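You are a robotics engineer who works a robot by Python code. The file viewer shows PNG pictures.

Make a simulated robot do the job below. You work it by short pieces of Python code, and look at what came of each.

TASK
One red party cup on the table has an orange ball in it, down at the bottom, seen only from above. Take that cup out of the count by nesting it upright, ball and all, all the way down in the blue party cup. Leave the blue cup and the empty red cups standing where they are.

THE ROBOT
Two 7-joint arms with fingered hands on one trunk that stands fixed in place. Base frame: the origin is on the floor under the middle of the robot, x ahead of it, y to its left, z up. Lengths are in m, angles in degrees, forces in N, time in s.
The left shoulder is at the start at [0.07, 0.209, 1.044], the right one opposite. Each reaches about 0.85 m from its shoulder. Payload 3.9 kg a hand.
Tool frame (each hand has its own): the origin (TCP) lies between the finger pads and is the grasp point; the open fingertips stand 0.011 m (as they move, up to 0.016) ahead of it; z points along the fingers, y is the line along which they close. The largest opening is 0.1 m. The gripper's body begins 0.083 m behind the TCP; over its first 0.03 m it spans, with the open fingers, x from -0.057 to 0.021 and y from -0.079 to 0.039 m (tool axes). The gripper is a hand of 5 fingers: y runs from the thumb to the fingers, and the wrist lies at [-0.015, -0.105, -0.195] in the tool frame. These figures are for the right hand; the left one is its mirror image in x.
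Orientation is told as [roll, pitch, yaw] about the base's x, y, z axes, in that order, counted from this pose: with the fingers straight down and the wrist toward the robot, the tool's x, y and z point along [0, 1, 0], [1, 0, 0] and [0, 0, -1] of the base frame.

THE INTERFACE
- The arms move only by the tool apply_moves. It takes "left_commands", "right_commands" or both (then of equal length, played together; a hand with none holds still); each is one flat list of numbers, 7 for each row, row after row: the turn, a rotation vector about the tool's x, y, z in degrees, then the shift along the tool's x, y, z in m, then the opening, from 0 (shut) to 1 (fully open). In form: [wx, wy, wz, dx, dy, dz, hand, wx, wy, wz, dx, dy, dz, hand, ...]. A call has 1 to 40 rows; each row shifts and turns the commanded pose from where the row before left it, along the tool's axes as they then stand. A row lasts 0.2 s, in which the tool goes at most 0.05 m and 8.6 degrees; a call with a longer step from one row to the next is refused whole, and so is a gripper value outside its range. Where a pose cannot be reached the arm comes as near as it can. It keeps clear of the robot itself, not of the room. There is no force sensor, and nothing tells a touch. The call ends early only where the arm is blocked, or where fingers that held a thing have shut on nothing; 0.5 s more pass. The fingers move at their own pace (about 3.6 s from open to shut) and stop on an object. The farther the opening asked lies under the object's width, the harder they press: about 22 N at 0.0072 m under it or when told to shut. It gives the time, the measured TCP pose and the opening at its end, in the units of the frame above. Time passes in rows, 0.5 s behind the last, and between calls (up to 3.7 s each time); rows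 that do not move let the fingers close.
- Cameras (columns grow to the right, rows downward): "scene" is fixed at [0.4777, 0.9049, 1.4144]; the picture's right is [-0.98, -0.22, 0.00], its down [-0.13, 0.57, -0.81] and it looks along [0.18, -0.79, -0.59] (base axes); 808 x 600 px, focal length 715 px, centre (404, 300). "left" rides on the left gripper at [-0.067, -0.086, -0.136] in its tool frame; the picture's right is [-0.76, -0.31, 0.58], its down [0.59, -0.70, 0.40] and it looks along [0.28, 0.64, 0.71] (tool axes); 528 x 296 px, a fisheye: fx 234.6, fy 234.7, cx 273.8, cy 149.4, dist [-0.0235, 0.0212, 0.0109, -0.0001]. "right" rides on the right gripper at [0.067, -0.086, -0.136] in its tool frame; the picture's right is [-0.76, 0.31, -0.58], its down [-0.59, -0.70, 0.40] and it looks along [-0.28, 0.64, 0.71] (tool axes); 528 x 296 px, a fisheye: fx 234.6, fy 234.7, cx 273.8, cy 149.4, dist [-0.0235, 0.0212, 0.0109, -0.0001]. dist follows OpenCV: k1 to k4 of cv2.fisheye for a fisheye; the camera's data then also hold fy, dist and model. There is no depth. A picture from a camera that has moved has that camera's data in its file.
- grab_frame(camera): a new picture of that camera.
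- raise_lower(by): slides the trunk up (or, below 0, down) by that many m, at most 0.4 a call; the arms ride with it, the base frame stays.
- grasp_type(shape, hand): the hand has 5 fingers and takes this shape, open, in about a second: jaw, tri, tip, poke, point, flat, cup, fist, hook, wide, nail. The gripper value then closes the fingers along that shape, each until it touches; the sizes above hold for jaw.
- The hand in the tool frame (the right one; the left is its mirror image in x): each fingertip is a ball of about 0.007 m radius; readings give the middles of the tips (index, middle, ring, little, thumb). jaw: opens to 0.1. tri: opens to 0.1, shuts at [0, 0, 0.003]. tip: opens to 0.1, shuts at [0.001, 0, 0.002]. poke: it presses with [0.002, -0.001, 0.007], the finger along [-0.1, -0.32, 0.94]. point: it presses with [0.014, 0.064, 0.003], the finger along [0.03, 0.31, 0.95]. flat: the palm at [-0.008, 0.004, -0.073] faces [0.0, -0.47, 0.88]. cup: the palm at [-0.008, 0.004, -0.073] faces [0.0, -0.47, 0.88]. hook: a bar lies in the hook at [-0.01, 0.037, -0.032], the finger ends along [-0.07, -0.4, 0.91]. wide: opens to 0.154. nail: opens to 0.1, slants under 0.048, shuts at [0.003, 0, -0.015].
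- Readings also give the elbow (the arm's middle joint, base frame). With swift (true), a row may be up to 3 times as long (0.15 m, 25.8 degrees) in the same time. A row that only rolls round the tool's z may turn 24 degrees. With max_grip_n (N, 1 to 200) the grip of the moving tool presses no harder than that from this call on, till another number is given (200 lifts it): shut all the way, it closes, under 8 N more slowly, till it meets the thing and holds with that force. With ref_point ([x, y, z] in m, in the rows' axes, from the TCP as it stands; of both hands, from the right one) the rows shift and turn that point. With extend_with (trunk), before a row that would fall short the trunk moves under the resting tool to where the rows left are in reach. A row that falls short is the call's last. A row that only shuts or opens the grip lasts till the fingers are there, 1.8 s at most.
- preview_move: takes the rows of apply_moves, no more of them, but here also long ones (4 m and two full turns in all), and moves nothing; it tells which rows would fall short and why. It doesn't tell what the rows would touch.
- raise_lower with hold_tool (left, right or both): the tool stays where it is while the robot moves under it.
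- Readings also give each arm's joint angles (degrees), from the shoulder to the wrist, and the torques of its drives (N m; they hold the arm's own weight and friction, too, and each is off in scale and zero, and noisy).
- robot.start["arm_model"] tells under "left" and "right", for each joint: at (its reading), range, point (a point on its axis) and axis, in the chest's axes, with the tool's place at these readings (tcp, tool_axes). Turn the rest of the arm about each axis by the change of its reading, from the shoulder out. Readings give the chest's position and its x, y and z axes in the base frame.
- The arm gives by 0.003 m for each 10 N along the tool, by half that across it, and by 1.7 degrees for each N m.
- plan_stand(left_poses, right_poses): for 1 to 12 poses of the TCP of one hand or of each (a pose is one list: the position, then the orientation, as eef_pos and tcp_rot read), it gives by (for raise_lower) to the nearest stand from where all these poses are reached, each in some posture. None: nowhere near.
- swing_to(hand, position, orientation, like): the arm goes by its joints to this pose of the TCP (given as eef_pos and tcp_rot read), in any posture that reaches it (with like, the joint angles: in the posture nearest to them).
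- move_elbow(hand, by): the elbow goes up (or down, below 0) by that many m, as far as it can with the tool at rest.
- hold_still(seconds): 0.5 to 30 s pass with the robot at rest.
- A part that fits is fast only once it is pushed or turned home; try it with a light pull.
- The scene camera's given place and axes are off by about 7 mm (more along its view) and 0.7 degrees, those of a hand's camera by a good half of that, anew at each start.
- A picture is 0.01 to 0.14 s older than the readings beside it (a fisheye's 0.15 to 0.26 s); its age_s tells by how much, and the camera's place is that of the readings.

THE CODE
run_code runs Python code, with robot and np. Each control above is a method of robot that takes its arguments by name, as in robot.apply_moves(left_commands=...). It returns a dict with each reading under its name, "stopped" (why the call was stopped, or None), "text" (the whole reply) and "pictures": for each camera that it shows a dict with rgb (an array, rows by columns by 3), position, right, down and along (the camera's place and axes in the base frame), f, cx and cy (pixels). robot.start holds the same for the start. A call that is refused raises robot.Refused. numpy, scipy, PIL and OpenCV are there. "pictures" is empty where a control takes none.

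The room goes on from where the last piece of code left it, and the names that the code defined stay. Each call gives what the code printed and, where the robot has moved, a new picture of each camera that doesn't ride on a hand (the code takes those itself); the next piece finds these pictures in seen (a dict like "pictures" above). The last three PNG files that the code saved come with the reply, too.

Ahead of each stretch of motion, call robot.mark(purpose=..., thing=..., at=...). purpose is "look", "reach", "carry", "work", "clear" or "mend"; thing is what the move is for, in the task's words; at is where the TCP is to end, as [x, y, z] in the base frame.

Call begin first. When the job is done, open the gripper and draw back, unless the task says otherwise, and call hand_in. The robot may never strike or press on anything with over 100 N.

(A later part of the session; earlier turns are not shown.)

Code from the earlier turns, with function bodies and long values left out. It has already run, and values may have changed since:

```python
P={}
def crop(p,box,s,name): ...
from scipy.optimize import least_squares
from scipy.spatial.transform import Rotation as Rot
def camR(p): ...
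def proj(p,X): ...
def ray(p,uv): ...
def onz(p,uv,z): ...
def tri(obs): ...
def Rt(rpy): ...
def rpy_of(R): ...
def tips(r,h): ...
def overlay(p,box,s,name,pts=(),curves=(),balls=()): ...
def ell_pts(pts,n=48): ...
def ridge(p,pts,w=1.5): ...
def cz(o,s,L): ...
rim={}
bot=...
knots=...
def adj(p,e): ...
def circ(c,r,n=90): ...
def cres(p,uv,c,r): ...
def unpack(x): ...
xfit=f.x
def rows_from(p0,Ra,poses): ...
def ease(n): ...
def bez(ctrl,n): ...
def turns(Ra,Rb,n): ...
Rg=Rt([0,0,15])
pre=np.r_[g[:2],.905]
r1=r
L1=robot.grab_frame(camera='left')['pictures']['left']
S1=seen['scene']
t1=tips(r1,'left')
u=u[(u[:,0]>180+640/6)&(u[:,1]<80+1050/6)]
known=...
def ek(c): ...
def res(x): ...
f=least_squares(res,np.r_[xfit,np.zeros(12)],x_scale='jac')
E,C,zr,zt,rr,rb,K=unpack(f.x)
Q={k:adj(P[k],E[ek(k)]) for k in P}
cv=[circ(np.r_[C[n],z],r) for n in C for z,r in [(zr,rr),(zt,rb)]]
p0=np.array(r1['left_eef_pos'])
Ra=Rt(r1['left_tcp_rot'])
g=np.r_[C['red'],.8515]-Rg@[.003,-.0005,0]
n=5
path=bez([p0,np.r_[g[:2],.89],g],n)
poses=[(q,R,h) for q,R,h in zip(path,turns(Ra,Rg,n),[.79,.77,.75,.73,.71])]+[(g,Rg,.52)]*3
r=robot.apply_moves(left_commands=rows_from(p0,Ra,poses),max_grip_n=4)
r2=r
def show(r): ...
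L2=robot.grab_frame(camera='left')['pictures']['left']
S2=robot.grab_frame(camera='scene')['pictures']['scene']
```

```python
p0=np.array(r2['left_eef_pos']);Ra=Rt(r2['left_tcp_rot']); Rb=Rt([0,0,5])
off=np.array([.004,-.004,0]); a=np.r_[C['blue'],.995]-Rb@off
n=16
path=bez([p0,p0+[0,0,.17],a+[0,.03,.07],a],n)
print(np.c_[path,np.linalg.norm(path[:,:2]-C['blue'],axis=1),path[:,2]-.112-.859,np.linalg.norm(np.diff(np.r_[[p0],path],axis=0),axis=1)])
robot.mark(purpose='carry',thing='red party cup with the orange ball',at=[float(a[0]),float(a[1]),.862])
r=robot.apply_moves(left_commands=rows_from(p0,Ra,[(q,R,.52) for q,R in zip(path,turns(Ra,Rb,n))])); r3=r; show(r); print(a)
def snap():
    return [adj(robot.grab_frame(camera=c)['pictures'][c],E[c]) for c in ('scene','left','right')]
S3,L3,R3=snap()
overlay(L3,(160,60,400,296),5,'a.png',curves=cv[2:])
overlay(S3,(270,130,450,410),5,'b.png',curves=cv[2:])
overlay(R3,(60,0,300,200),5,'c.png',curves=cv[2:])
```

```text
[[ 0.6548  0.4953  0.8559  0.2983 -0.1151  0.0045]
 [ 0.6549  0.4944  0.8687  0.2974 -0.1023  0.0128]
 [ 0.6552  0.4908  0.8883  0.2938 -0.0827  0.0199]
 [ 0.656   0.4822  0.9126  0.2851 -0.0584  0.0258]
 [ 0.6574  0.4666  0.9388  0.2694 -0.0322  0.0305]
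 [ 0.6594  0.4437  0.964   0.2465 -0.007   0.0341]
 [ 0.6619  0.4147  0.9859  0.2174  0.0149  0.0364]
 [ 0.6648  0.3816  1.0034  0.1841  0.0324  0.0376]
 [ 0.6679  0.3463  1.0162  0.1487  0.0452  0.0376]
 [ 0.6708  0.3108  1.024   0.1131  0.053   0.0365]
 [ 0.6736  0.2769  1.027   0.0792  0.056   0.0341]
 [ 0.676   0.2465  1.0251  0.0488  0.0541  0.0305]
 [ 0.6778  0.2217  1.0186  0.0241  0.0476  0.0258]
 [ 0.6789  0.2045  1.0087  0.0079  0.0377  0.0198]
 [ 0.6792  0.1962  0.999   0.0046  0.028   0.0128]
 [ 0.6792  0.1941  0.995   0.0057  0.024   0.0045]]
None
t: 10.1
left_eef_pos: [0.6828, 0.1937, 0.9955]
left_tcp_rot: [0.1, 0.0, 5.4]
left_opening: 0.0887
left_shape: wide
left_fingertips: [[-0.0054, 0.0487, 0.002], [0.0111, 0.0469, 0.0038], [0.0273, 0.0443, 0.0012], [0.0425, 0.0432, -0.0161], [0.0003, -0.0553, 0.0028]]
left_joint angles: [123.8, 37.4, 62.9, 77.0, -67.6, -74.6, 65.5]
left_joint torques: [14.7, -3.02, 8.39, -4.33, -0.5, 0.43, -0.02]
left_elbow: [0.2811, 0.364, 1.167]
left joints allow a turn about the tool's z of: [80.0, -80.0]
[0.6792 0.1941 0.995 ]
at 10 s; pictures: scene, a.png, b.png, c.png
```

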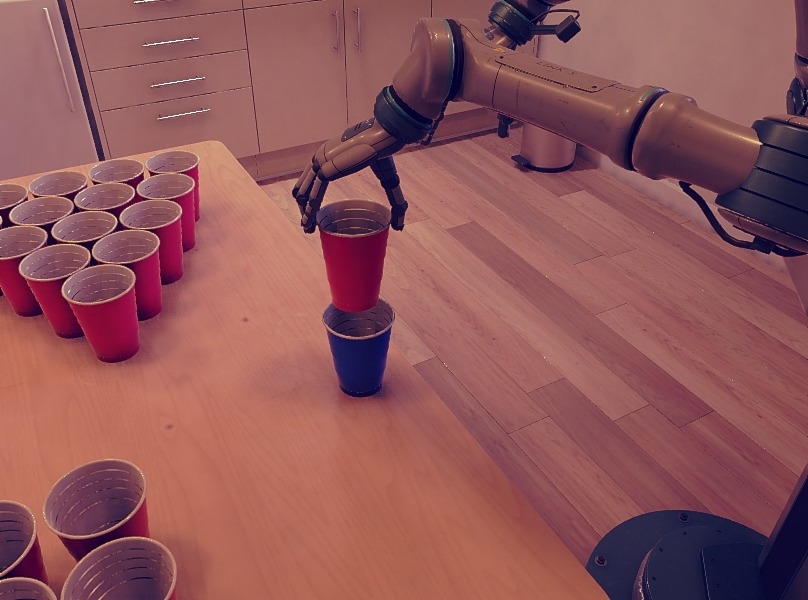

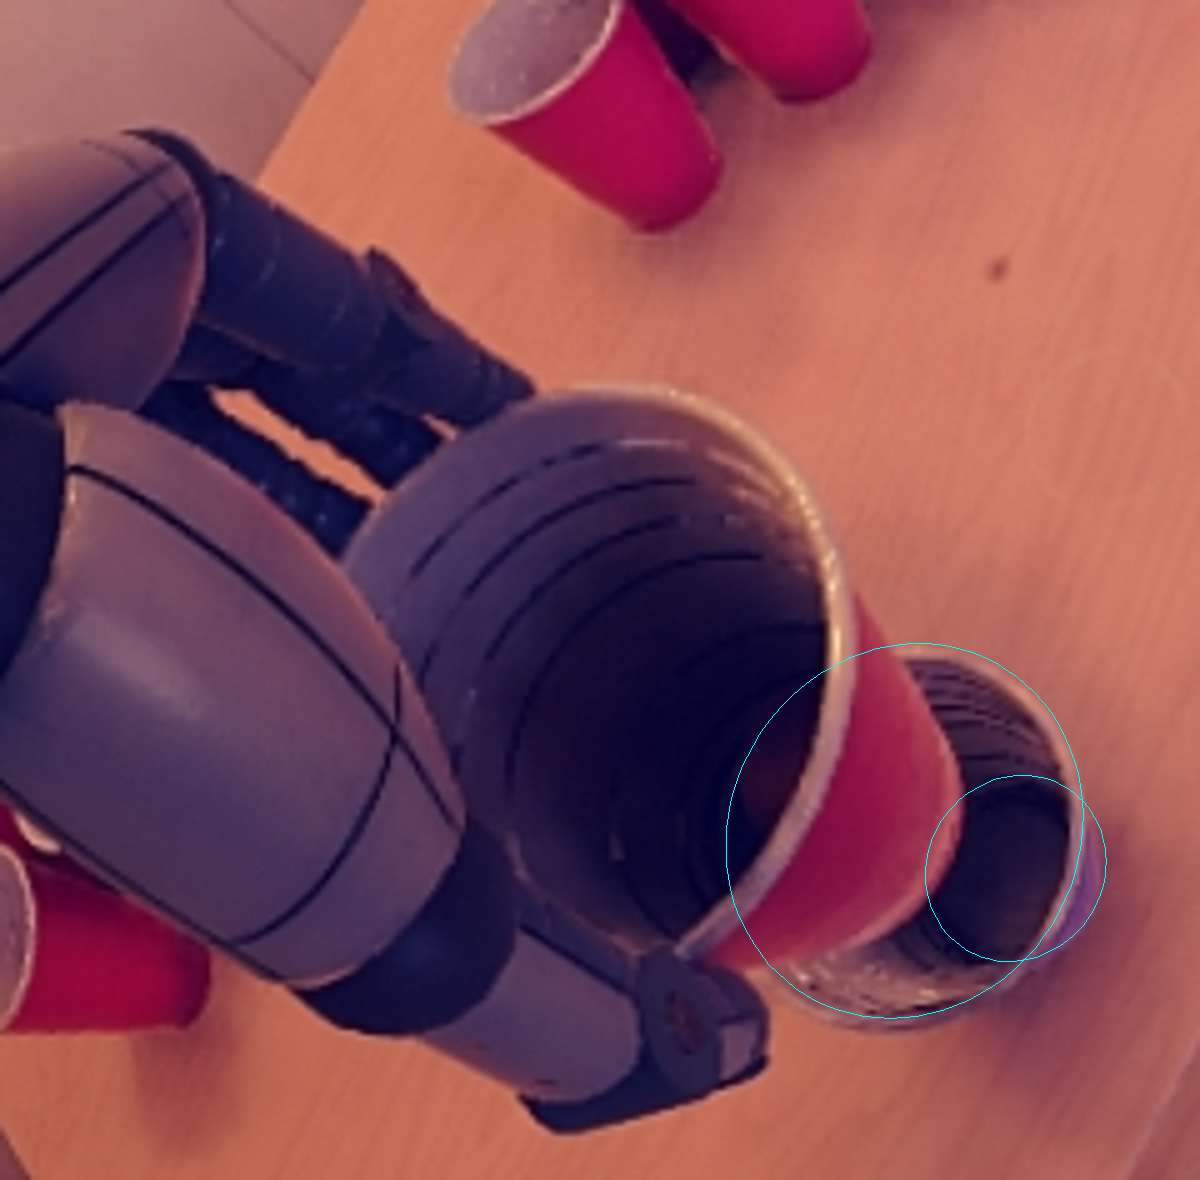

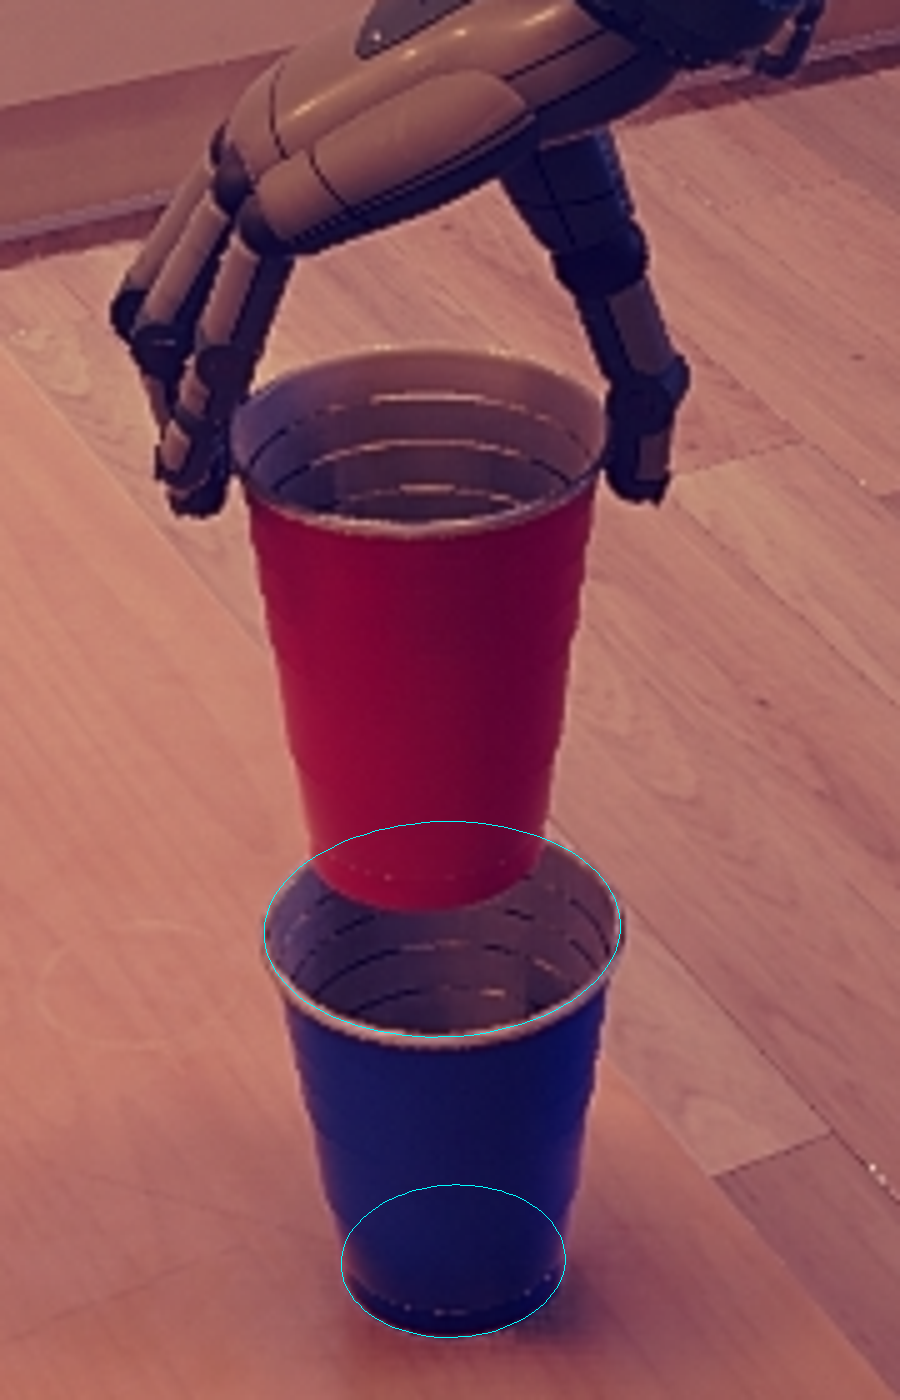

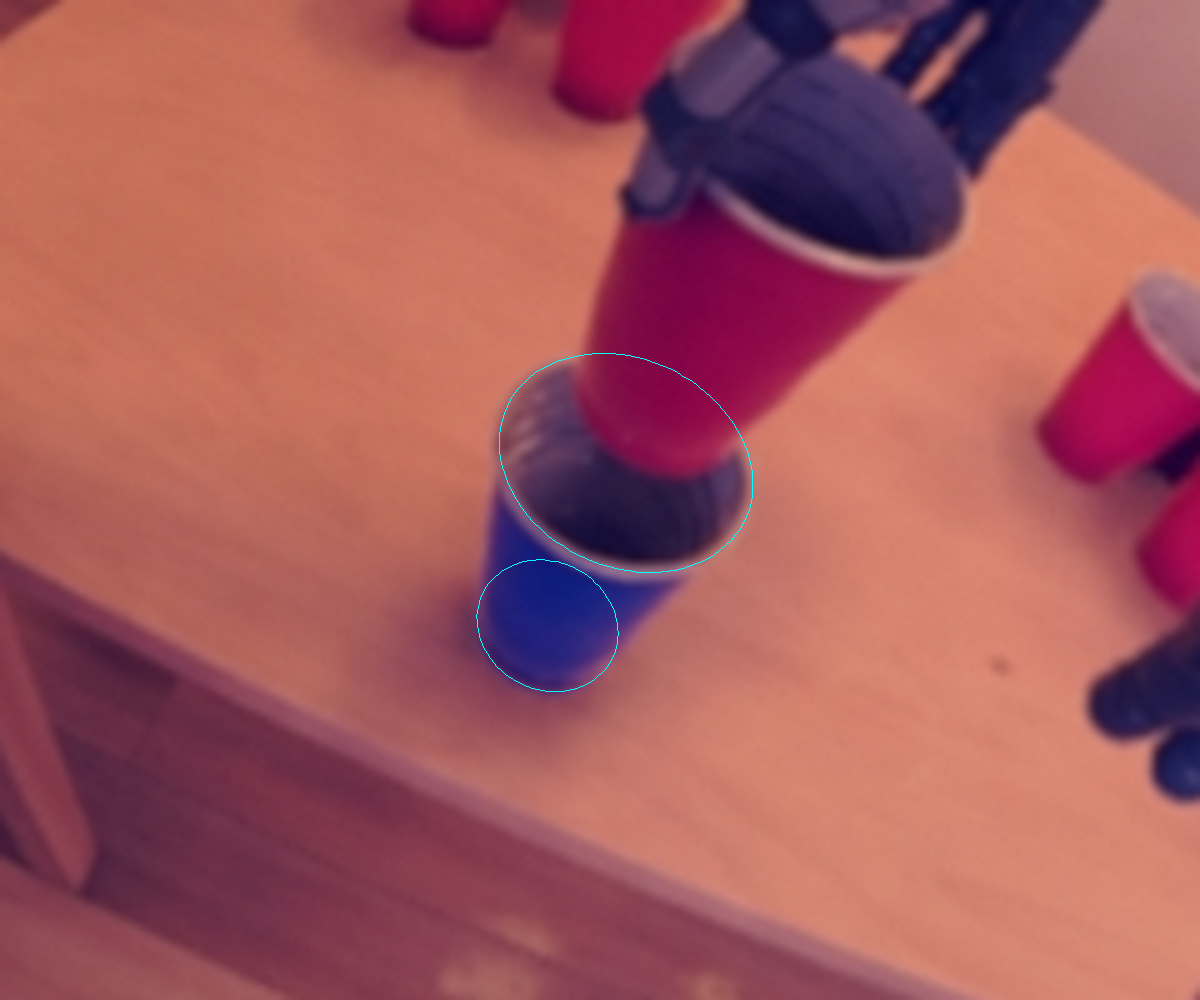

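```python
H=zr-zt
def pres(p,uv,c,ax,r):
    d=ray(p,uv); t=((c-p['position'])@ax)/(d@ax); X=p['position']+d*t[:,None]
    return (np.linalg.norm(X-c,axis=1)-r)/np.linalg.norm(c-p['position'])*p['f']
def axis(x): a=np.array([x[3],x[4],1.]); return a/np.linalg.norm(a)
def circ3(c,ax,r):
    u=np.cross(ax,[1,0,0]);u/=np.linalg.norm(u);v=np.cross(ax,u);t=np.linspace(0,2*np.pi,90)[:,None]
    return c+r*(np.cos(t)*u+np.sin(t)*v)
top=[(L3,cz((160,60),5,[(365,522),(440,445),(540,394),(620,386),(690,400),(760,445),(810,520),(838,610),(835,710),(810,795),(765,875),(700,940)])),
     (S3,cz((270,130),5,[(233,440),(260,395),(330,360),(420,349),(520,360),(590,398),(600,465),(540,513),(430,531),(330,520),(260,487)])),
     (R3,cz((60,0),5,[(715,190),(770,232),(840,263),(900,267),(945,248),(966,200),(675,60)]))]
bo=[(S3,cz((270,130),5,[(325,878),(370,903),(430,912),(490,900),(530,874)])),(R3,cz((60,0),5,[(600,440),(635,468),(680,479),(715,468)]))]
def rs(x):
    return np.concatenate([pres(p,uv,x[:3],axis(x),rr) for p,uv in top]+[pres(p,uv,x[:3]-H*axis(x),axis(x),rb) for p,uv in bo])
f3=least_squares(rs,[.678,.197,1.0,0,0]); x=f3.x; ax=axis(x)
print('top',x[:3],'bottom',x[:3]-H*ax,'tilt',np.degrees(x[3:]),np.round(f3.fun,1))
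print('in tool',Rt(r3['left_tcp_rot']).T@(x[:3]-r3['left_eef_pos']))
bl=[(L3,cz((160,60),5,[(915,652),(980,665),(1035,705),(1068,765),(1077,830),(1058,910),(1010,975),(950,1012),(880,1024),(810,1005)])),
    (S3,rim['scene','blue']),(R3,rim['right','blue'])]
for sel in ([0],[1],[2],[0,1,2]):
    fb=least_squares(lambda y:np.concatenate([pres(bl[i][0],bl[i][1],y,np.array([0,0,1.]),rr) for i in sel]+[[(y[2]-zr)/.001]]),np.r_[C['blue'],zr]); print(sel,fb.x)
c3=[circ3(x[:3],ax,rr),circ3(x[:3]-H*ax,ax,rb),circ(fb.x,rr)]
overlay(L3,(160,60,400,296),4,'a.png',curves=c3)
overlay(S3,(290,180,420,410),6,'b.png',curves=c3,balls=[(X,.007) for X in tips(r3,'left')])
overlay(R3,(130,0,280,150),6,'c.png',curves=c3)
```

```text
top [0.6764 0.198  1.0012] bottom [0.6775 0.2013 0.8848] tilt [-0.5277 -1.6578] [ 0.5  0.1 -0.5 -1.2 -1.  -0.8 -1.  -0.3 -0.3 -0.6 -0.8 -1.7 -1.8 -2.  -1.  -1.  -0.2 -1.2 -1.6  0.2 -0.3 -0.6 -1.4 -0.   1.1  2.1  1.4 -0.1 -1.5
 -2.7 -1.6 -1.7 -1.3 -1.5 -1.5 -1.   0.2  0.9  0.4]
in tool [ 0.0049 -0.0059 -0.0057]
[0] [0.674  0.1996 0.8569]
[1] [0.6749 0.1979 0.8571]
[2] [0.6745 0.1971 0.8575]
[0, 1, 2] [0.6747 0.198  0.8571]
at 10 s; pictures: a.png, b.png, c.png
```

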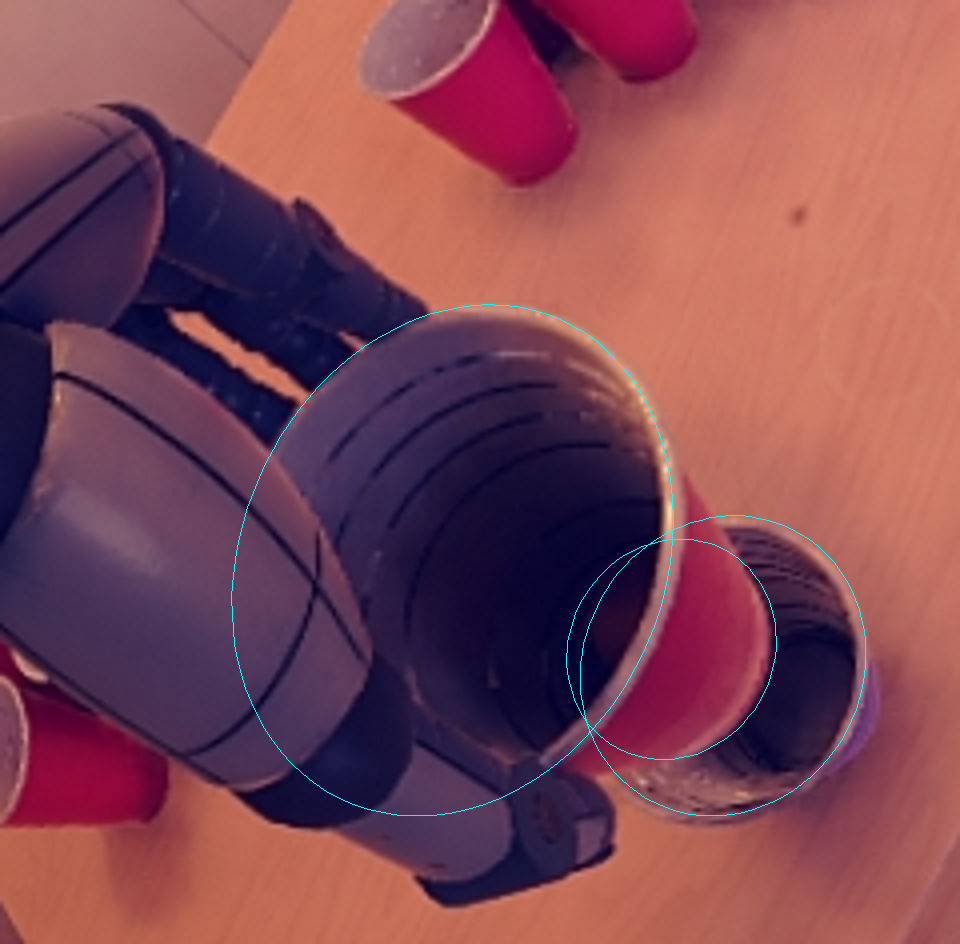

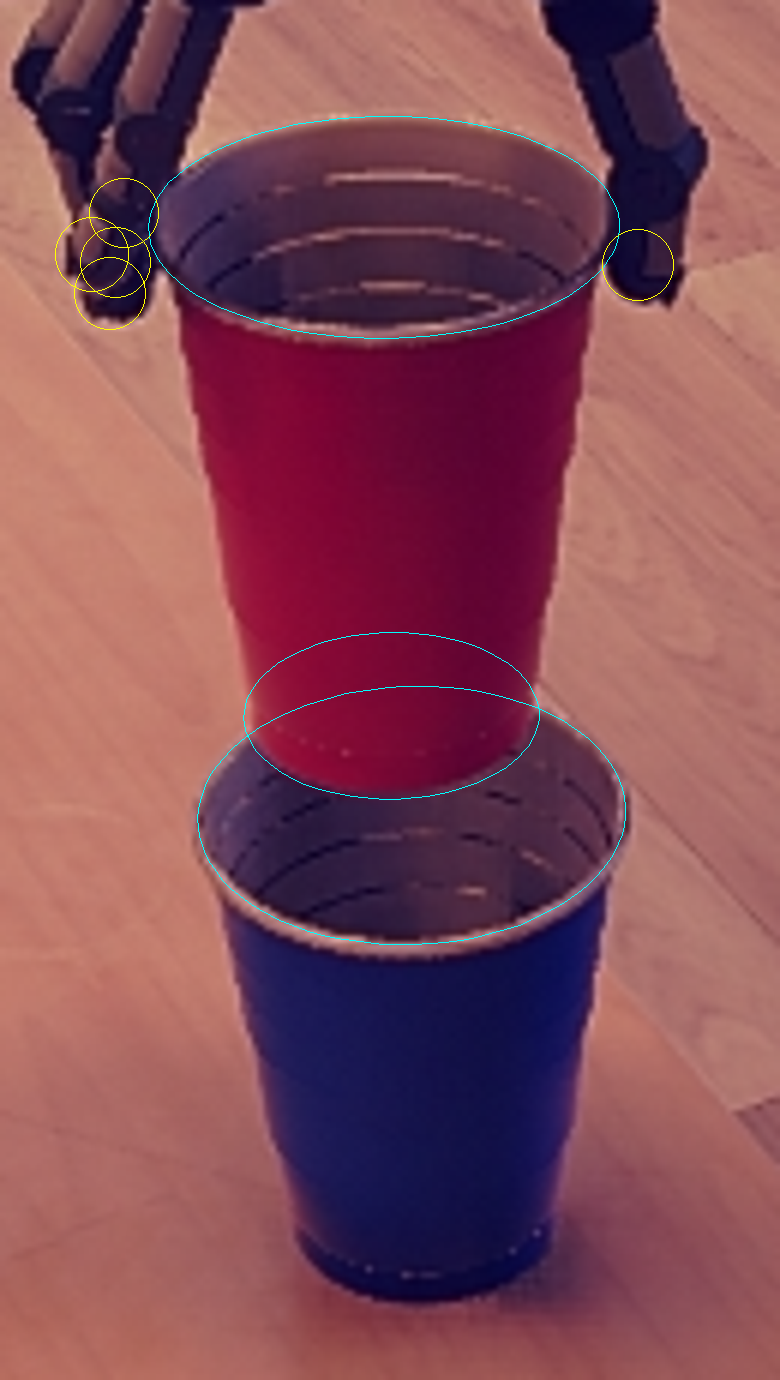

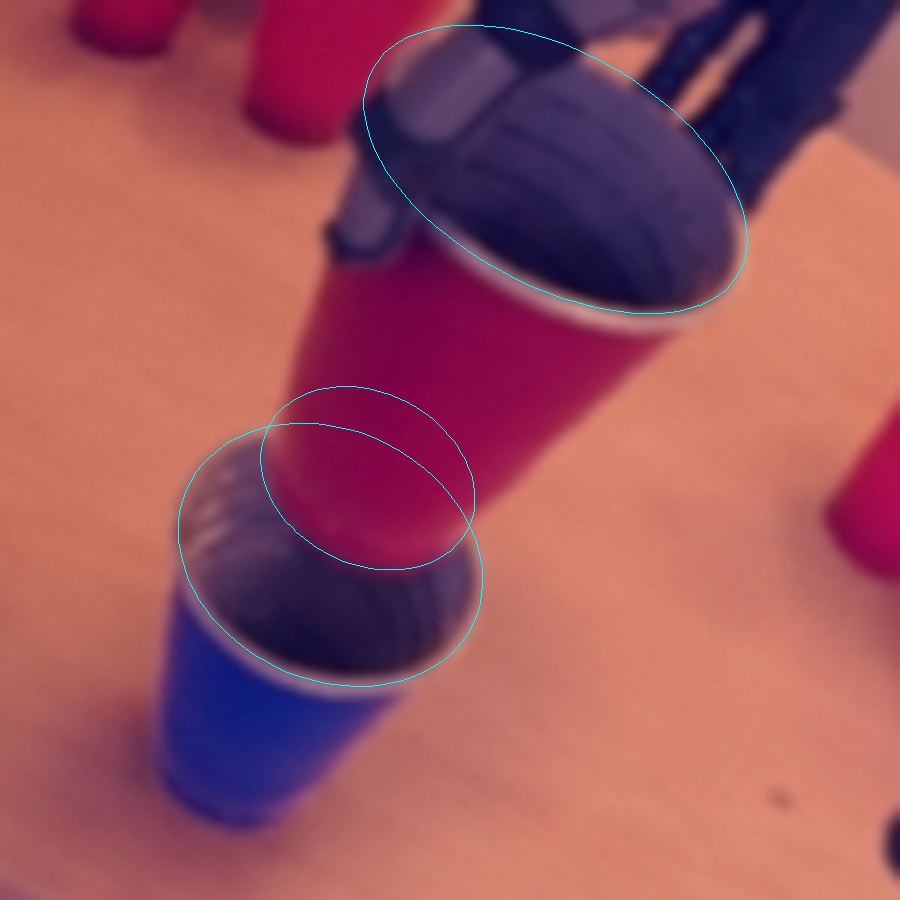

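```python
P['L3']=robot.grab_frame(camera='left')['pictures']['left']
t3=tips(r3,'left')
known3=known+[('scene',t3[4],cz((290,180),6,(644,268)),1.2)]
knots[0]['L3']=tuple(cz((160,60),5,(998,269)))
up=np.array([0,0,1.])
def res2(x):
    E,C,zr,zt,rr,rb,K=unpack(x); Q={k:adj(P[k],E[ek(k)]) for k in P}; o=[]
    Q['L1']=adj(Q['L1'],x[30:36]); Q['left']=adj(Q['left'],x[36:42]); Q['L3']=adj(Q['L3'],x[42:48])
    Z={'blue':zr,'red':x[48]}; RR={'blue':rr,'red':x[49]}; RB={'blue':rb,'red':x[50]}; h=x[51:56]
    o+=[E['scene']/[.005,.005,.009,.5,.5,.5],E['left']/[.003,.003,.004,.3,.3,.3],E['right']/[.003,.003,.004,.3,.3,.3],x[30:48]/(([.0005]*3+[.1]*3)*3)]
    for (c,n),uv in rim.items(): o.append(cres(Q[c],uv,np.r_[C[n],Z[n]],RR[n])/.7)
    o.append(cres(Q['L3'],bl[0][1],np.r_[C['blue'],zr],rr)/.5)
    for (c,n),uv in bot.items(): o.append(cres(Q[c],uv,np.r_[C[n],zt],RB[n])/.7)
    for c,X,uv,s in known3: o.append((proj(Q[c],X)[0]-uv)/s)
    for k,ob in zip(K,knots):
        for c,uv in ob.items(): o.append((proj(Q[c],np.r_[k,zt])[0]-uv)/.7)
    for c,(_,uv) in zip(['L3','scene','right'],top): o.append(pres(Q[c],uv,h[:3],axis(h),RR['red'])/.6)
    for c,(_,uv) in zip(['scene','right'],bo): o.append(pres(Q[c],uv,h[:3]-(Z['red']-zt)*axis(h),axis(h),RB['red'])/.6)
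    return np.concatenate(o)
f2=least_squares(res2,np.r_[f.x,np.zeros(6),zr,rr,rb,f3.x],x_scale='jac'); y=f2.x
print(unpack(y),f2.cost); print('red z,r,rb',y[48:51],'held',y[51:54],np.degrees(y[54:56]))
sd=np.sqrt(np.diag(np.linalg.inv(f2.jac.T@f2.jac))); print(sd[18:26],sd[48:]); print(np.round(f2.fun[-39:],1))
```

```text
({'scene': array([ 0.0008,  0.0008, -0.0021,  0.0388, -1.1786,  0.0956]), 'left': array([ 0.0026,  0.0044,  0.0066, -0.0783, -0.3479,  0.0683]), 'right': array([-0.0003, -0.0019,  0.005 , -0.2116, -0.196 , -0.1875])}, {'red': array([0.6542, 0.4966]), 'blue': array([0.6747, 0.1986])}, np.float64(0.8582786803589069), np.float64(0.7425428425371979), np.float64(0.04600616215896043), np.float64(0.031209534538426842), array([[0.8826, 0.1014],
       [0.8924, 0.3337]])) 69.11871134548133
red z,r,rb [0.8579 0.0454 0.0299] held [0.6766 0.1976 1.001 ] [-0.3912 -1.751 ]
[0.0005 0.0005 0.0007 0.0005 0.0007 0.001  0.0001 0.0006] [0.0007 0.0001 0.0007 0.0006 0.0005 0.0005 0.0041 0.0033]
[ 0.8  0.5 -0.  -0.9 -0.5 -0.1 -0.4  0.8  0.8  0.4 -0.1 -1.6 -2.1 -2.2 -0.2 -0.2  0.7 -1.5 -2.4  0.8  0.2 -0.3 -1.6 -1.5 -0.3  1.  -0.1 -1.7 -1.7
 -1.9 -0.3 -0.2  0.5 -0.3 -0.9 -1.   0.5  1.4  0.5]
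at 10 s; pictures: none, as the robot has not moved
```

```python
E,C,zr,zt,rr,rb,K=unpack(y)
p0=np.array(r3['left_eef_pos']);Ra=Rt(r3['left_tcp_rot'])
ct=Ra.T@(y[51:54]-p0); ax=axis(y[51:56])
Rn=Rot.from_rotvec(np.cross(ax,up)).as_matrix()@Ra
goal=np.r_[C['blue'],zr+.018]; n=10
path=bez([y[51:54],np.r_[C['blue'],.99],np.r_[C['blue'],.95],goal],n)
Rs=list(turns(Ra,Rn,5))+[Rn]*5
poses=[(q-R@ct,R,.52) for q,R in zip(path,Rs)]
robot.mark(purpose='carry',thing='red party cup with the orange ball',at=[float(v) for v in poses[-1][0]])
r=robot.apply_moves(left_commands=rows_from(p0,Ra,poses)); r4=r; show(r); print(poses[-1][0],rpy_of(Rn))
S4,L4,R4=snap(); cb=[circ(np.r_[C['blue'],zt],rb)]
overlay(L4,(160,60,400,296),5,'a.png',curves=cb)
overlay(S4,(295,260,425,410),8,'b.png',curves=cb)
overlay(R4,(130,30,250,150),8,'c.png',curves=cb)
```

```text
None
t: 12.3
left_eef_pos: [0.679, 0.1945, 0.8697]
left_tcp_rot: [-1.7, 0.6, 5.4]
left_opening: 0.0887
left_shape: wide
left_fingertips: [[-0.0054, 0.0487, 0.002], [0.0111, 0.0469, 0.0038], [0.0273, 0.0443, 0.0012], [0.0425, 0.0432, -0.0161], [0.0003, -0.0553, 0.0028]]
left_joint angles: [114.3, 40.8, 58.7, 83.9, -82.3, -60.4, 70.8]
left_joint torques: [15.4, -3.49, 8.9, -3.41, -0.49, 0.39, 0.08]
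left_elbow: [0.2903, 0.3765, 1.1267]
left joints allow a turn about the tool's z of: [90.0, -90.0]
[0.6809 0.1945 0.8708] [-1.6057  0.5539  5.3918]
at 12 s; pictures: scene, a.png, b.png, c.png
```

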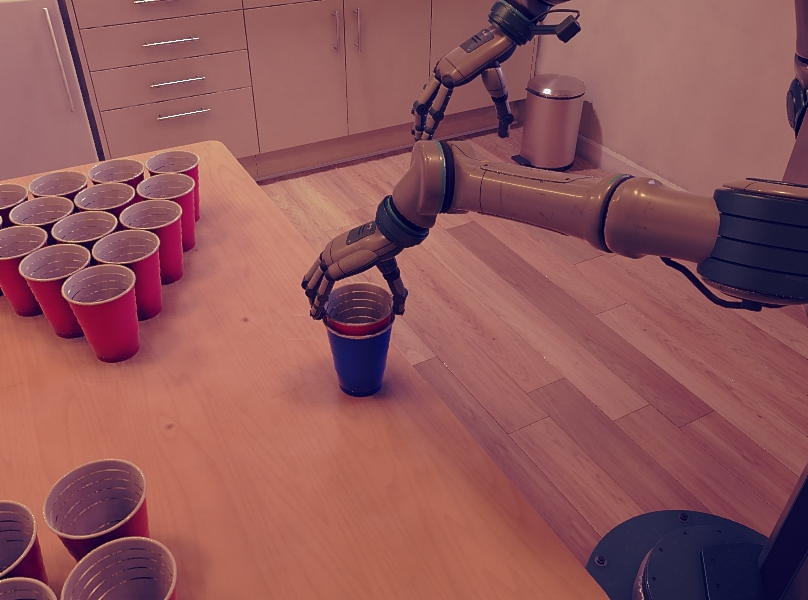

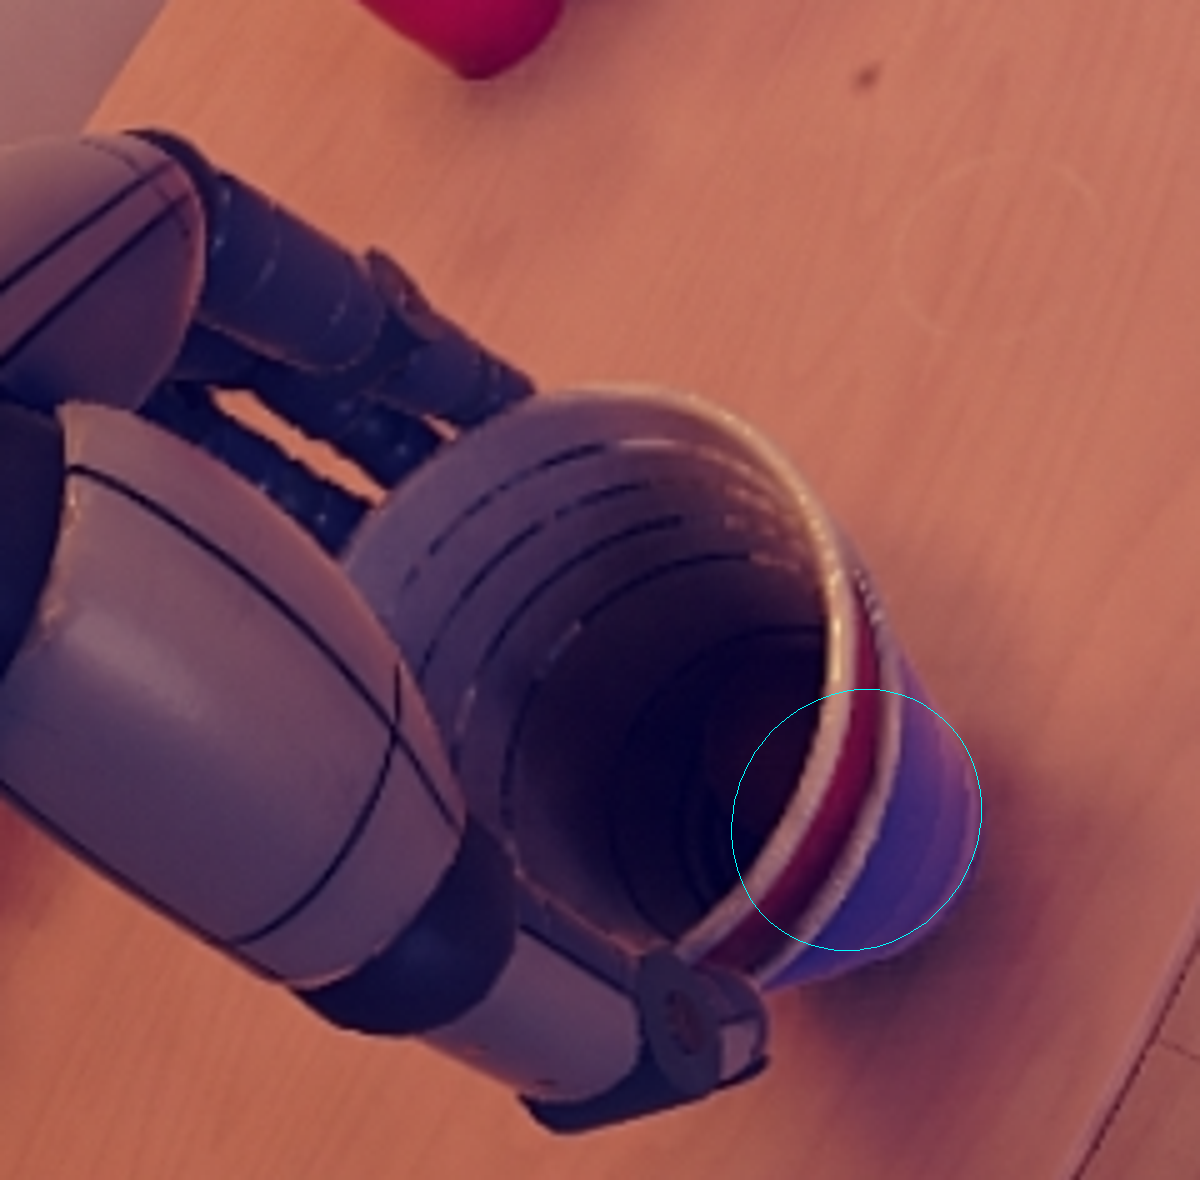

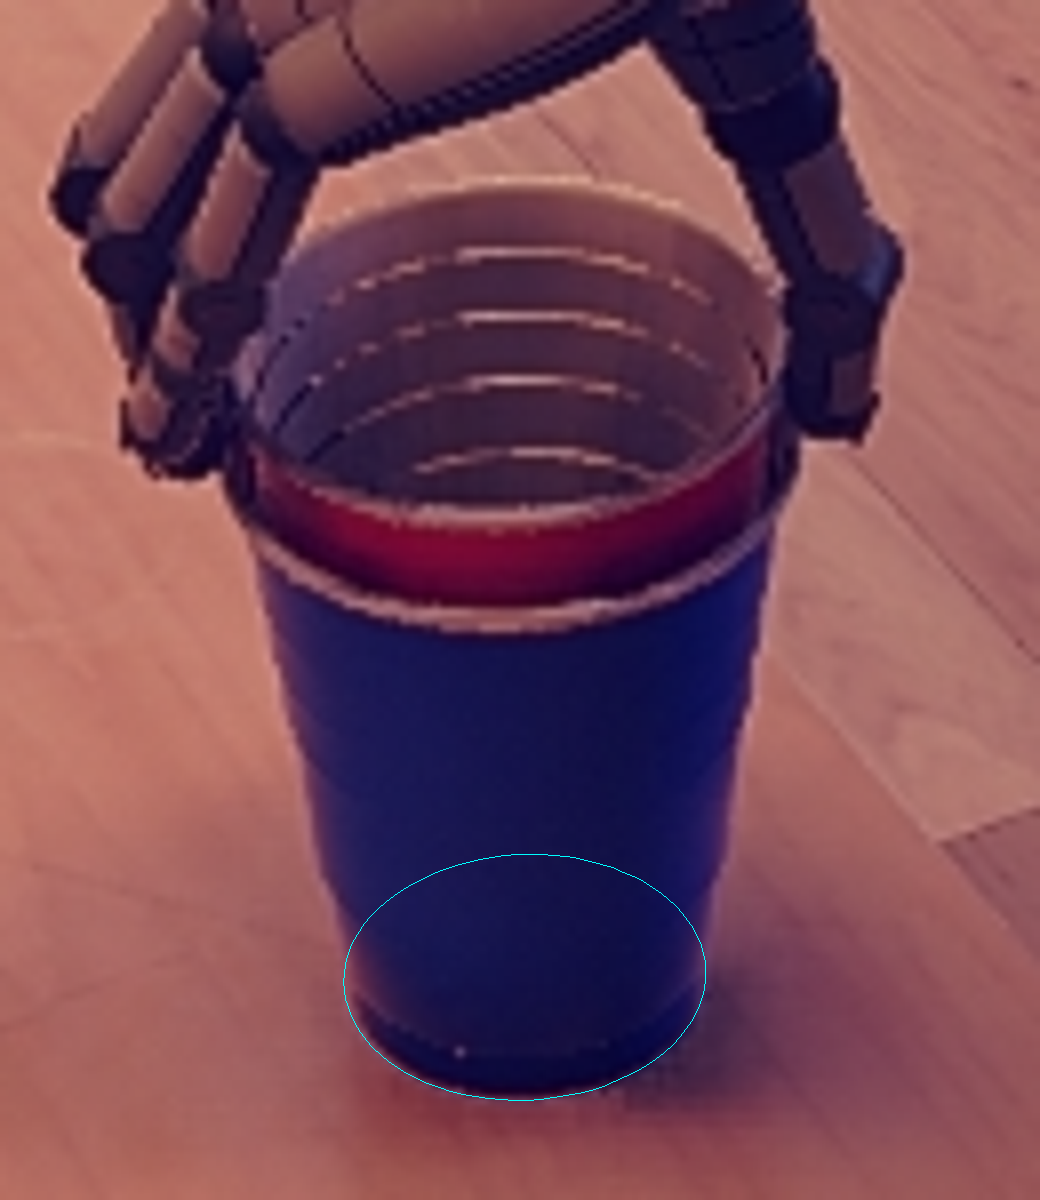

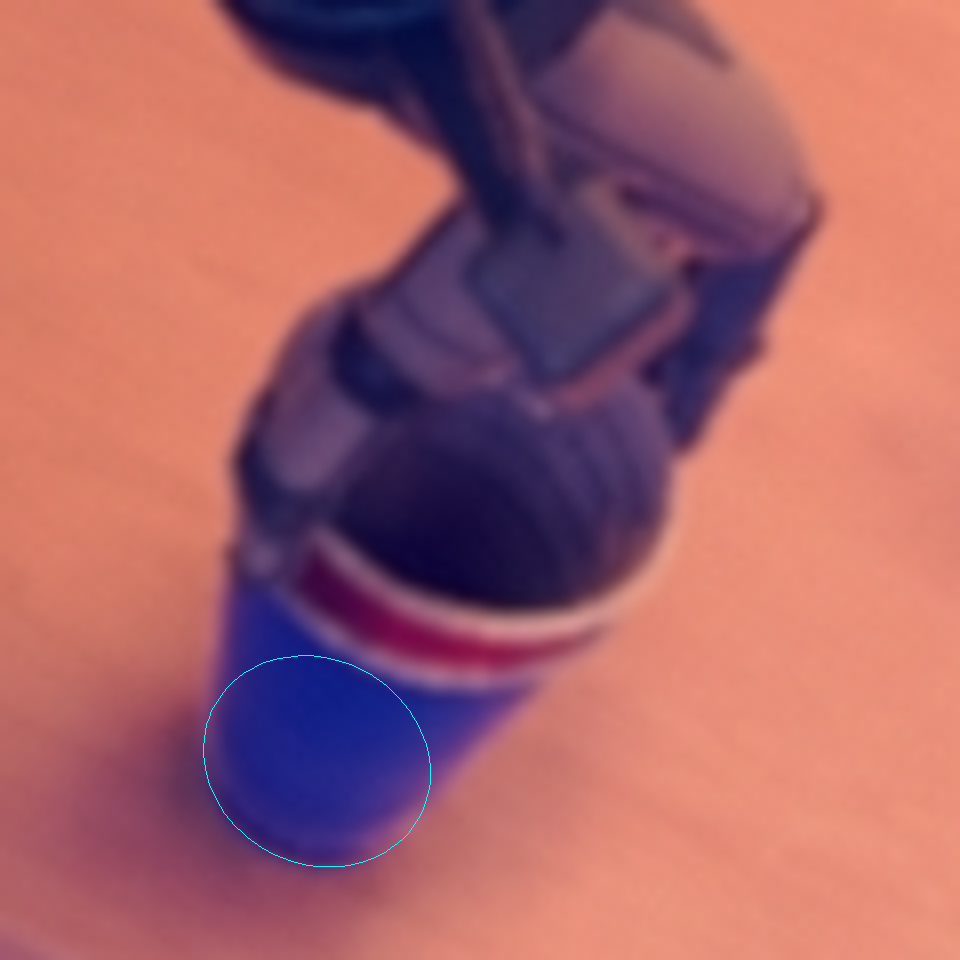

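```python
p0=np.array(r4['left_eef_pos']);Ra=Rt(r4['left_tcp_rot'])
robot.mark(purpose='clear',thing='red party cup with the orange ball',at=[float(v) for v in p0+[0,0,-.002]])
poses=[(p0+[0,0,dz],Ra,h) for dz,h in [(-.001,.58),(-.002,.61),(-.002,.64),(-.002,.68),(-.002,.72),(-.002,.76)]]
r=robot.apply_moves(left_commands=rows_from(p0,Ra,poses)); r5=r; show(r)
S5,L5,R5=snap()
overlay(L5,(160,60,400,296),5,'a.png')
overlay(S5,(295,260,425,410),8,'b.png',curves=cb)
overlay(R5,(130,30,250,150),8,'c.png')
```

```text
None
t: 14.8
left_eef_pos: [0.6795, 0.1941, 0.8677]
left_tcp_rot: [-1.7, 0.6, 5.4]
left_opening: 0.1174
left_shape: wide
left_fingertips: [[-0.0057, 0.0644, -0.005], [0.0108, 0.0656, -0.001], [0.0275, 0.0659, -0.0052], [0.0424, 0.0607, -0.0267], [-0.0004, -0.0662, -0.0021]]
left_joint angles: [114.2, 40.9, 58.6, 84.0, -82.5, -60.1, 70.8]
left_joint torques: [15.2, -3.41, 8.83, -3.55, -0.42, 0.34, 0.01]
left_elbow: [0.2903, 0.3765, 1.1267]
left joints allow a turn about the tool's z of: [90.0, -90.0]
at 15 s; pictures: scene, a.png, b.png, c.png
```

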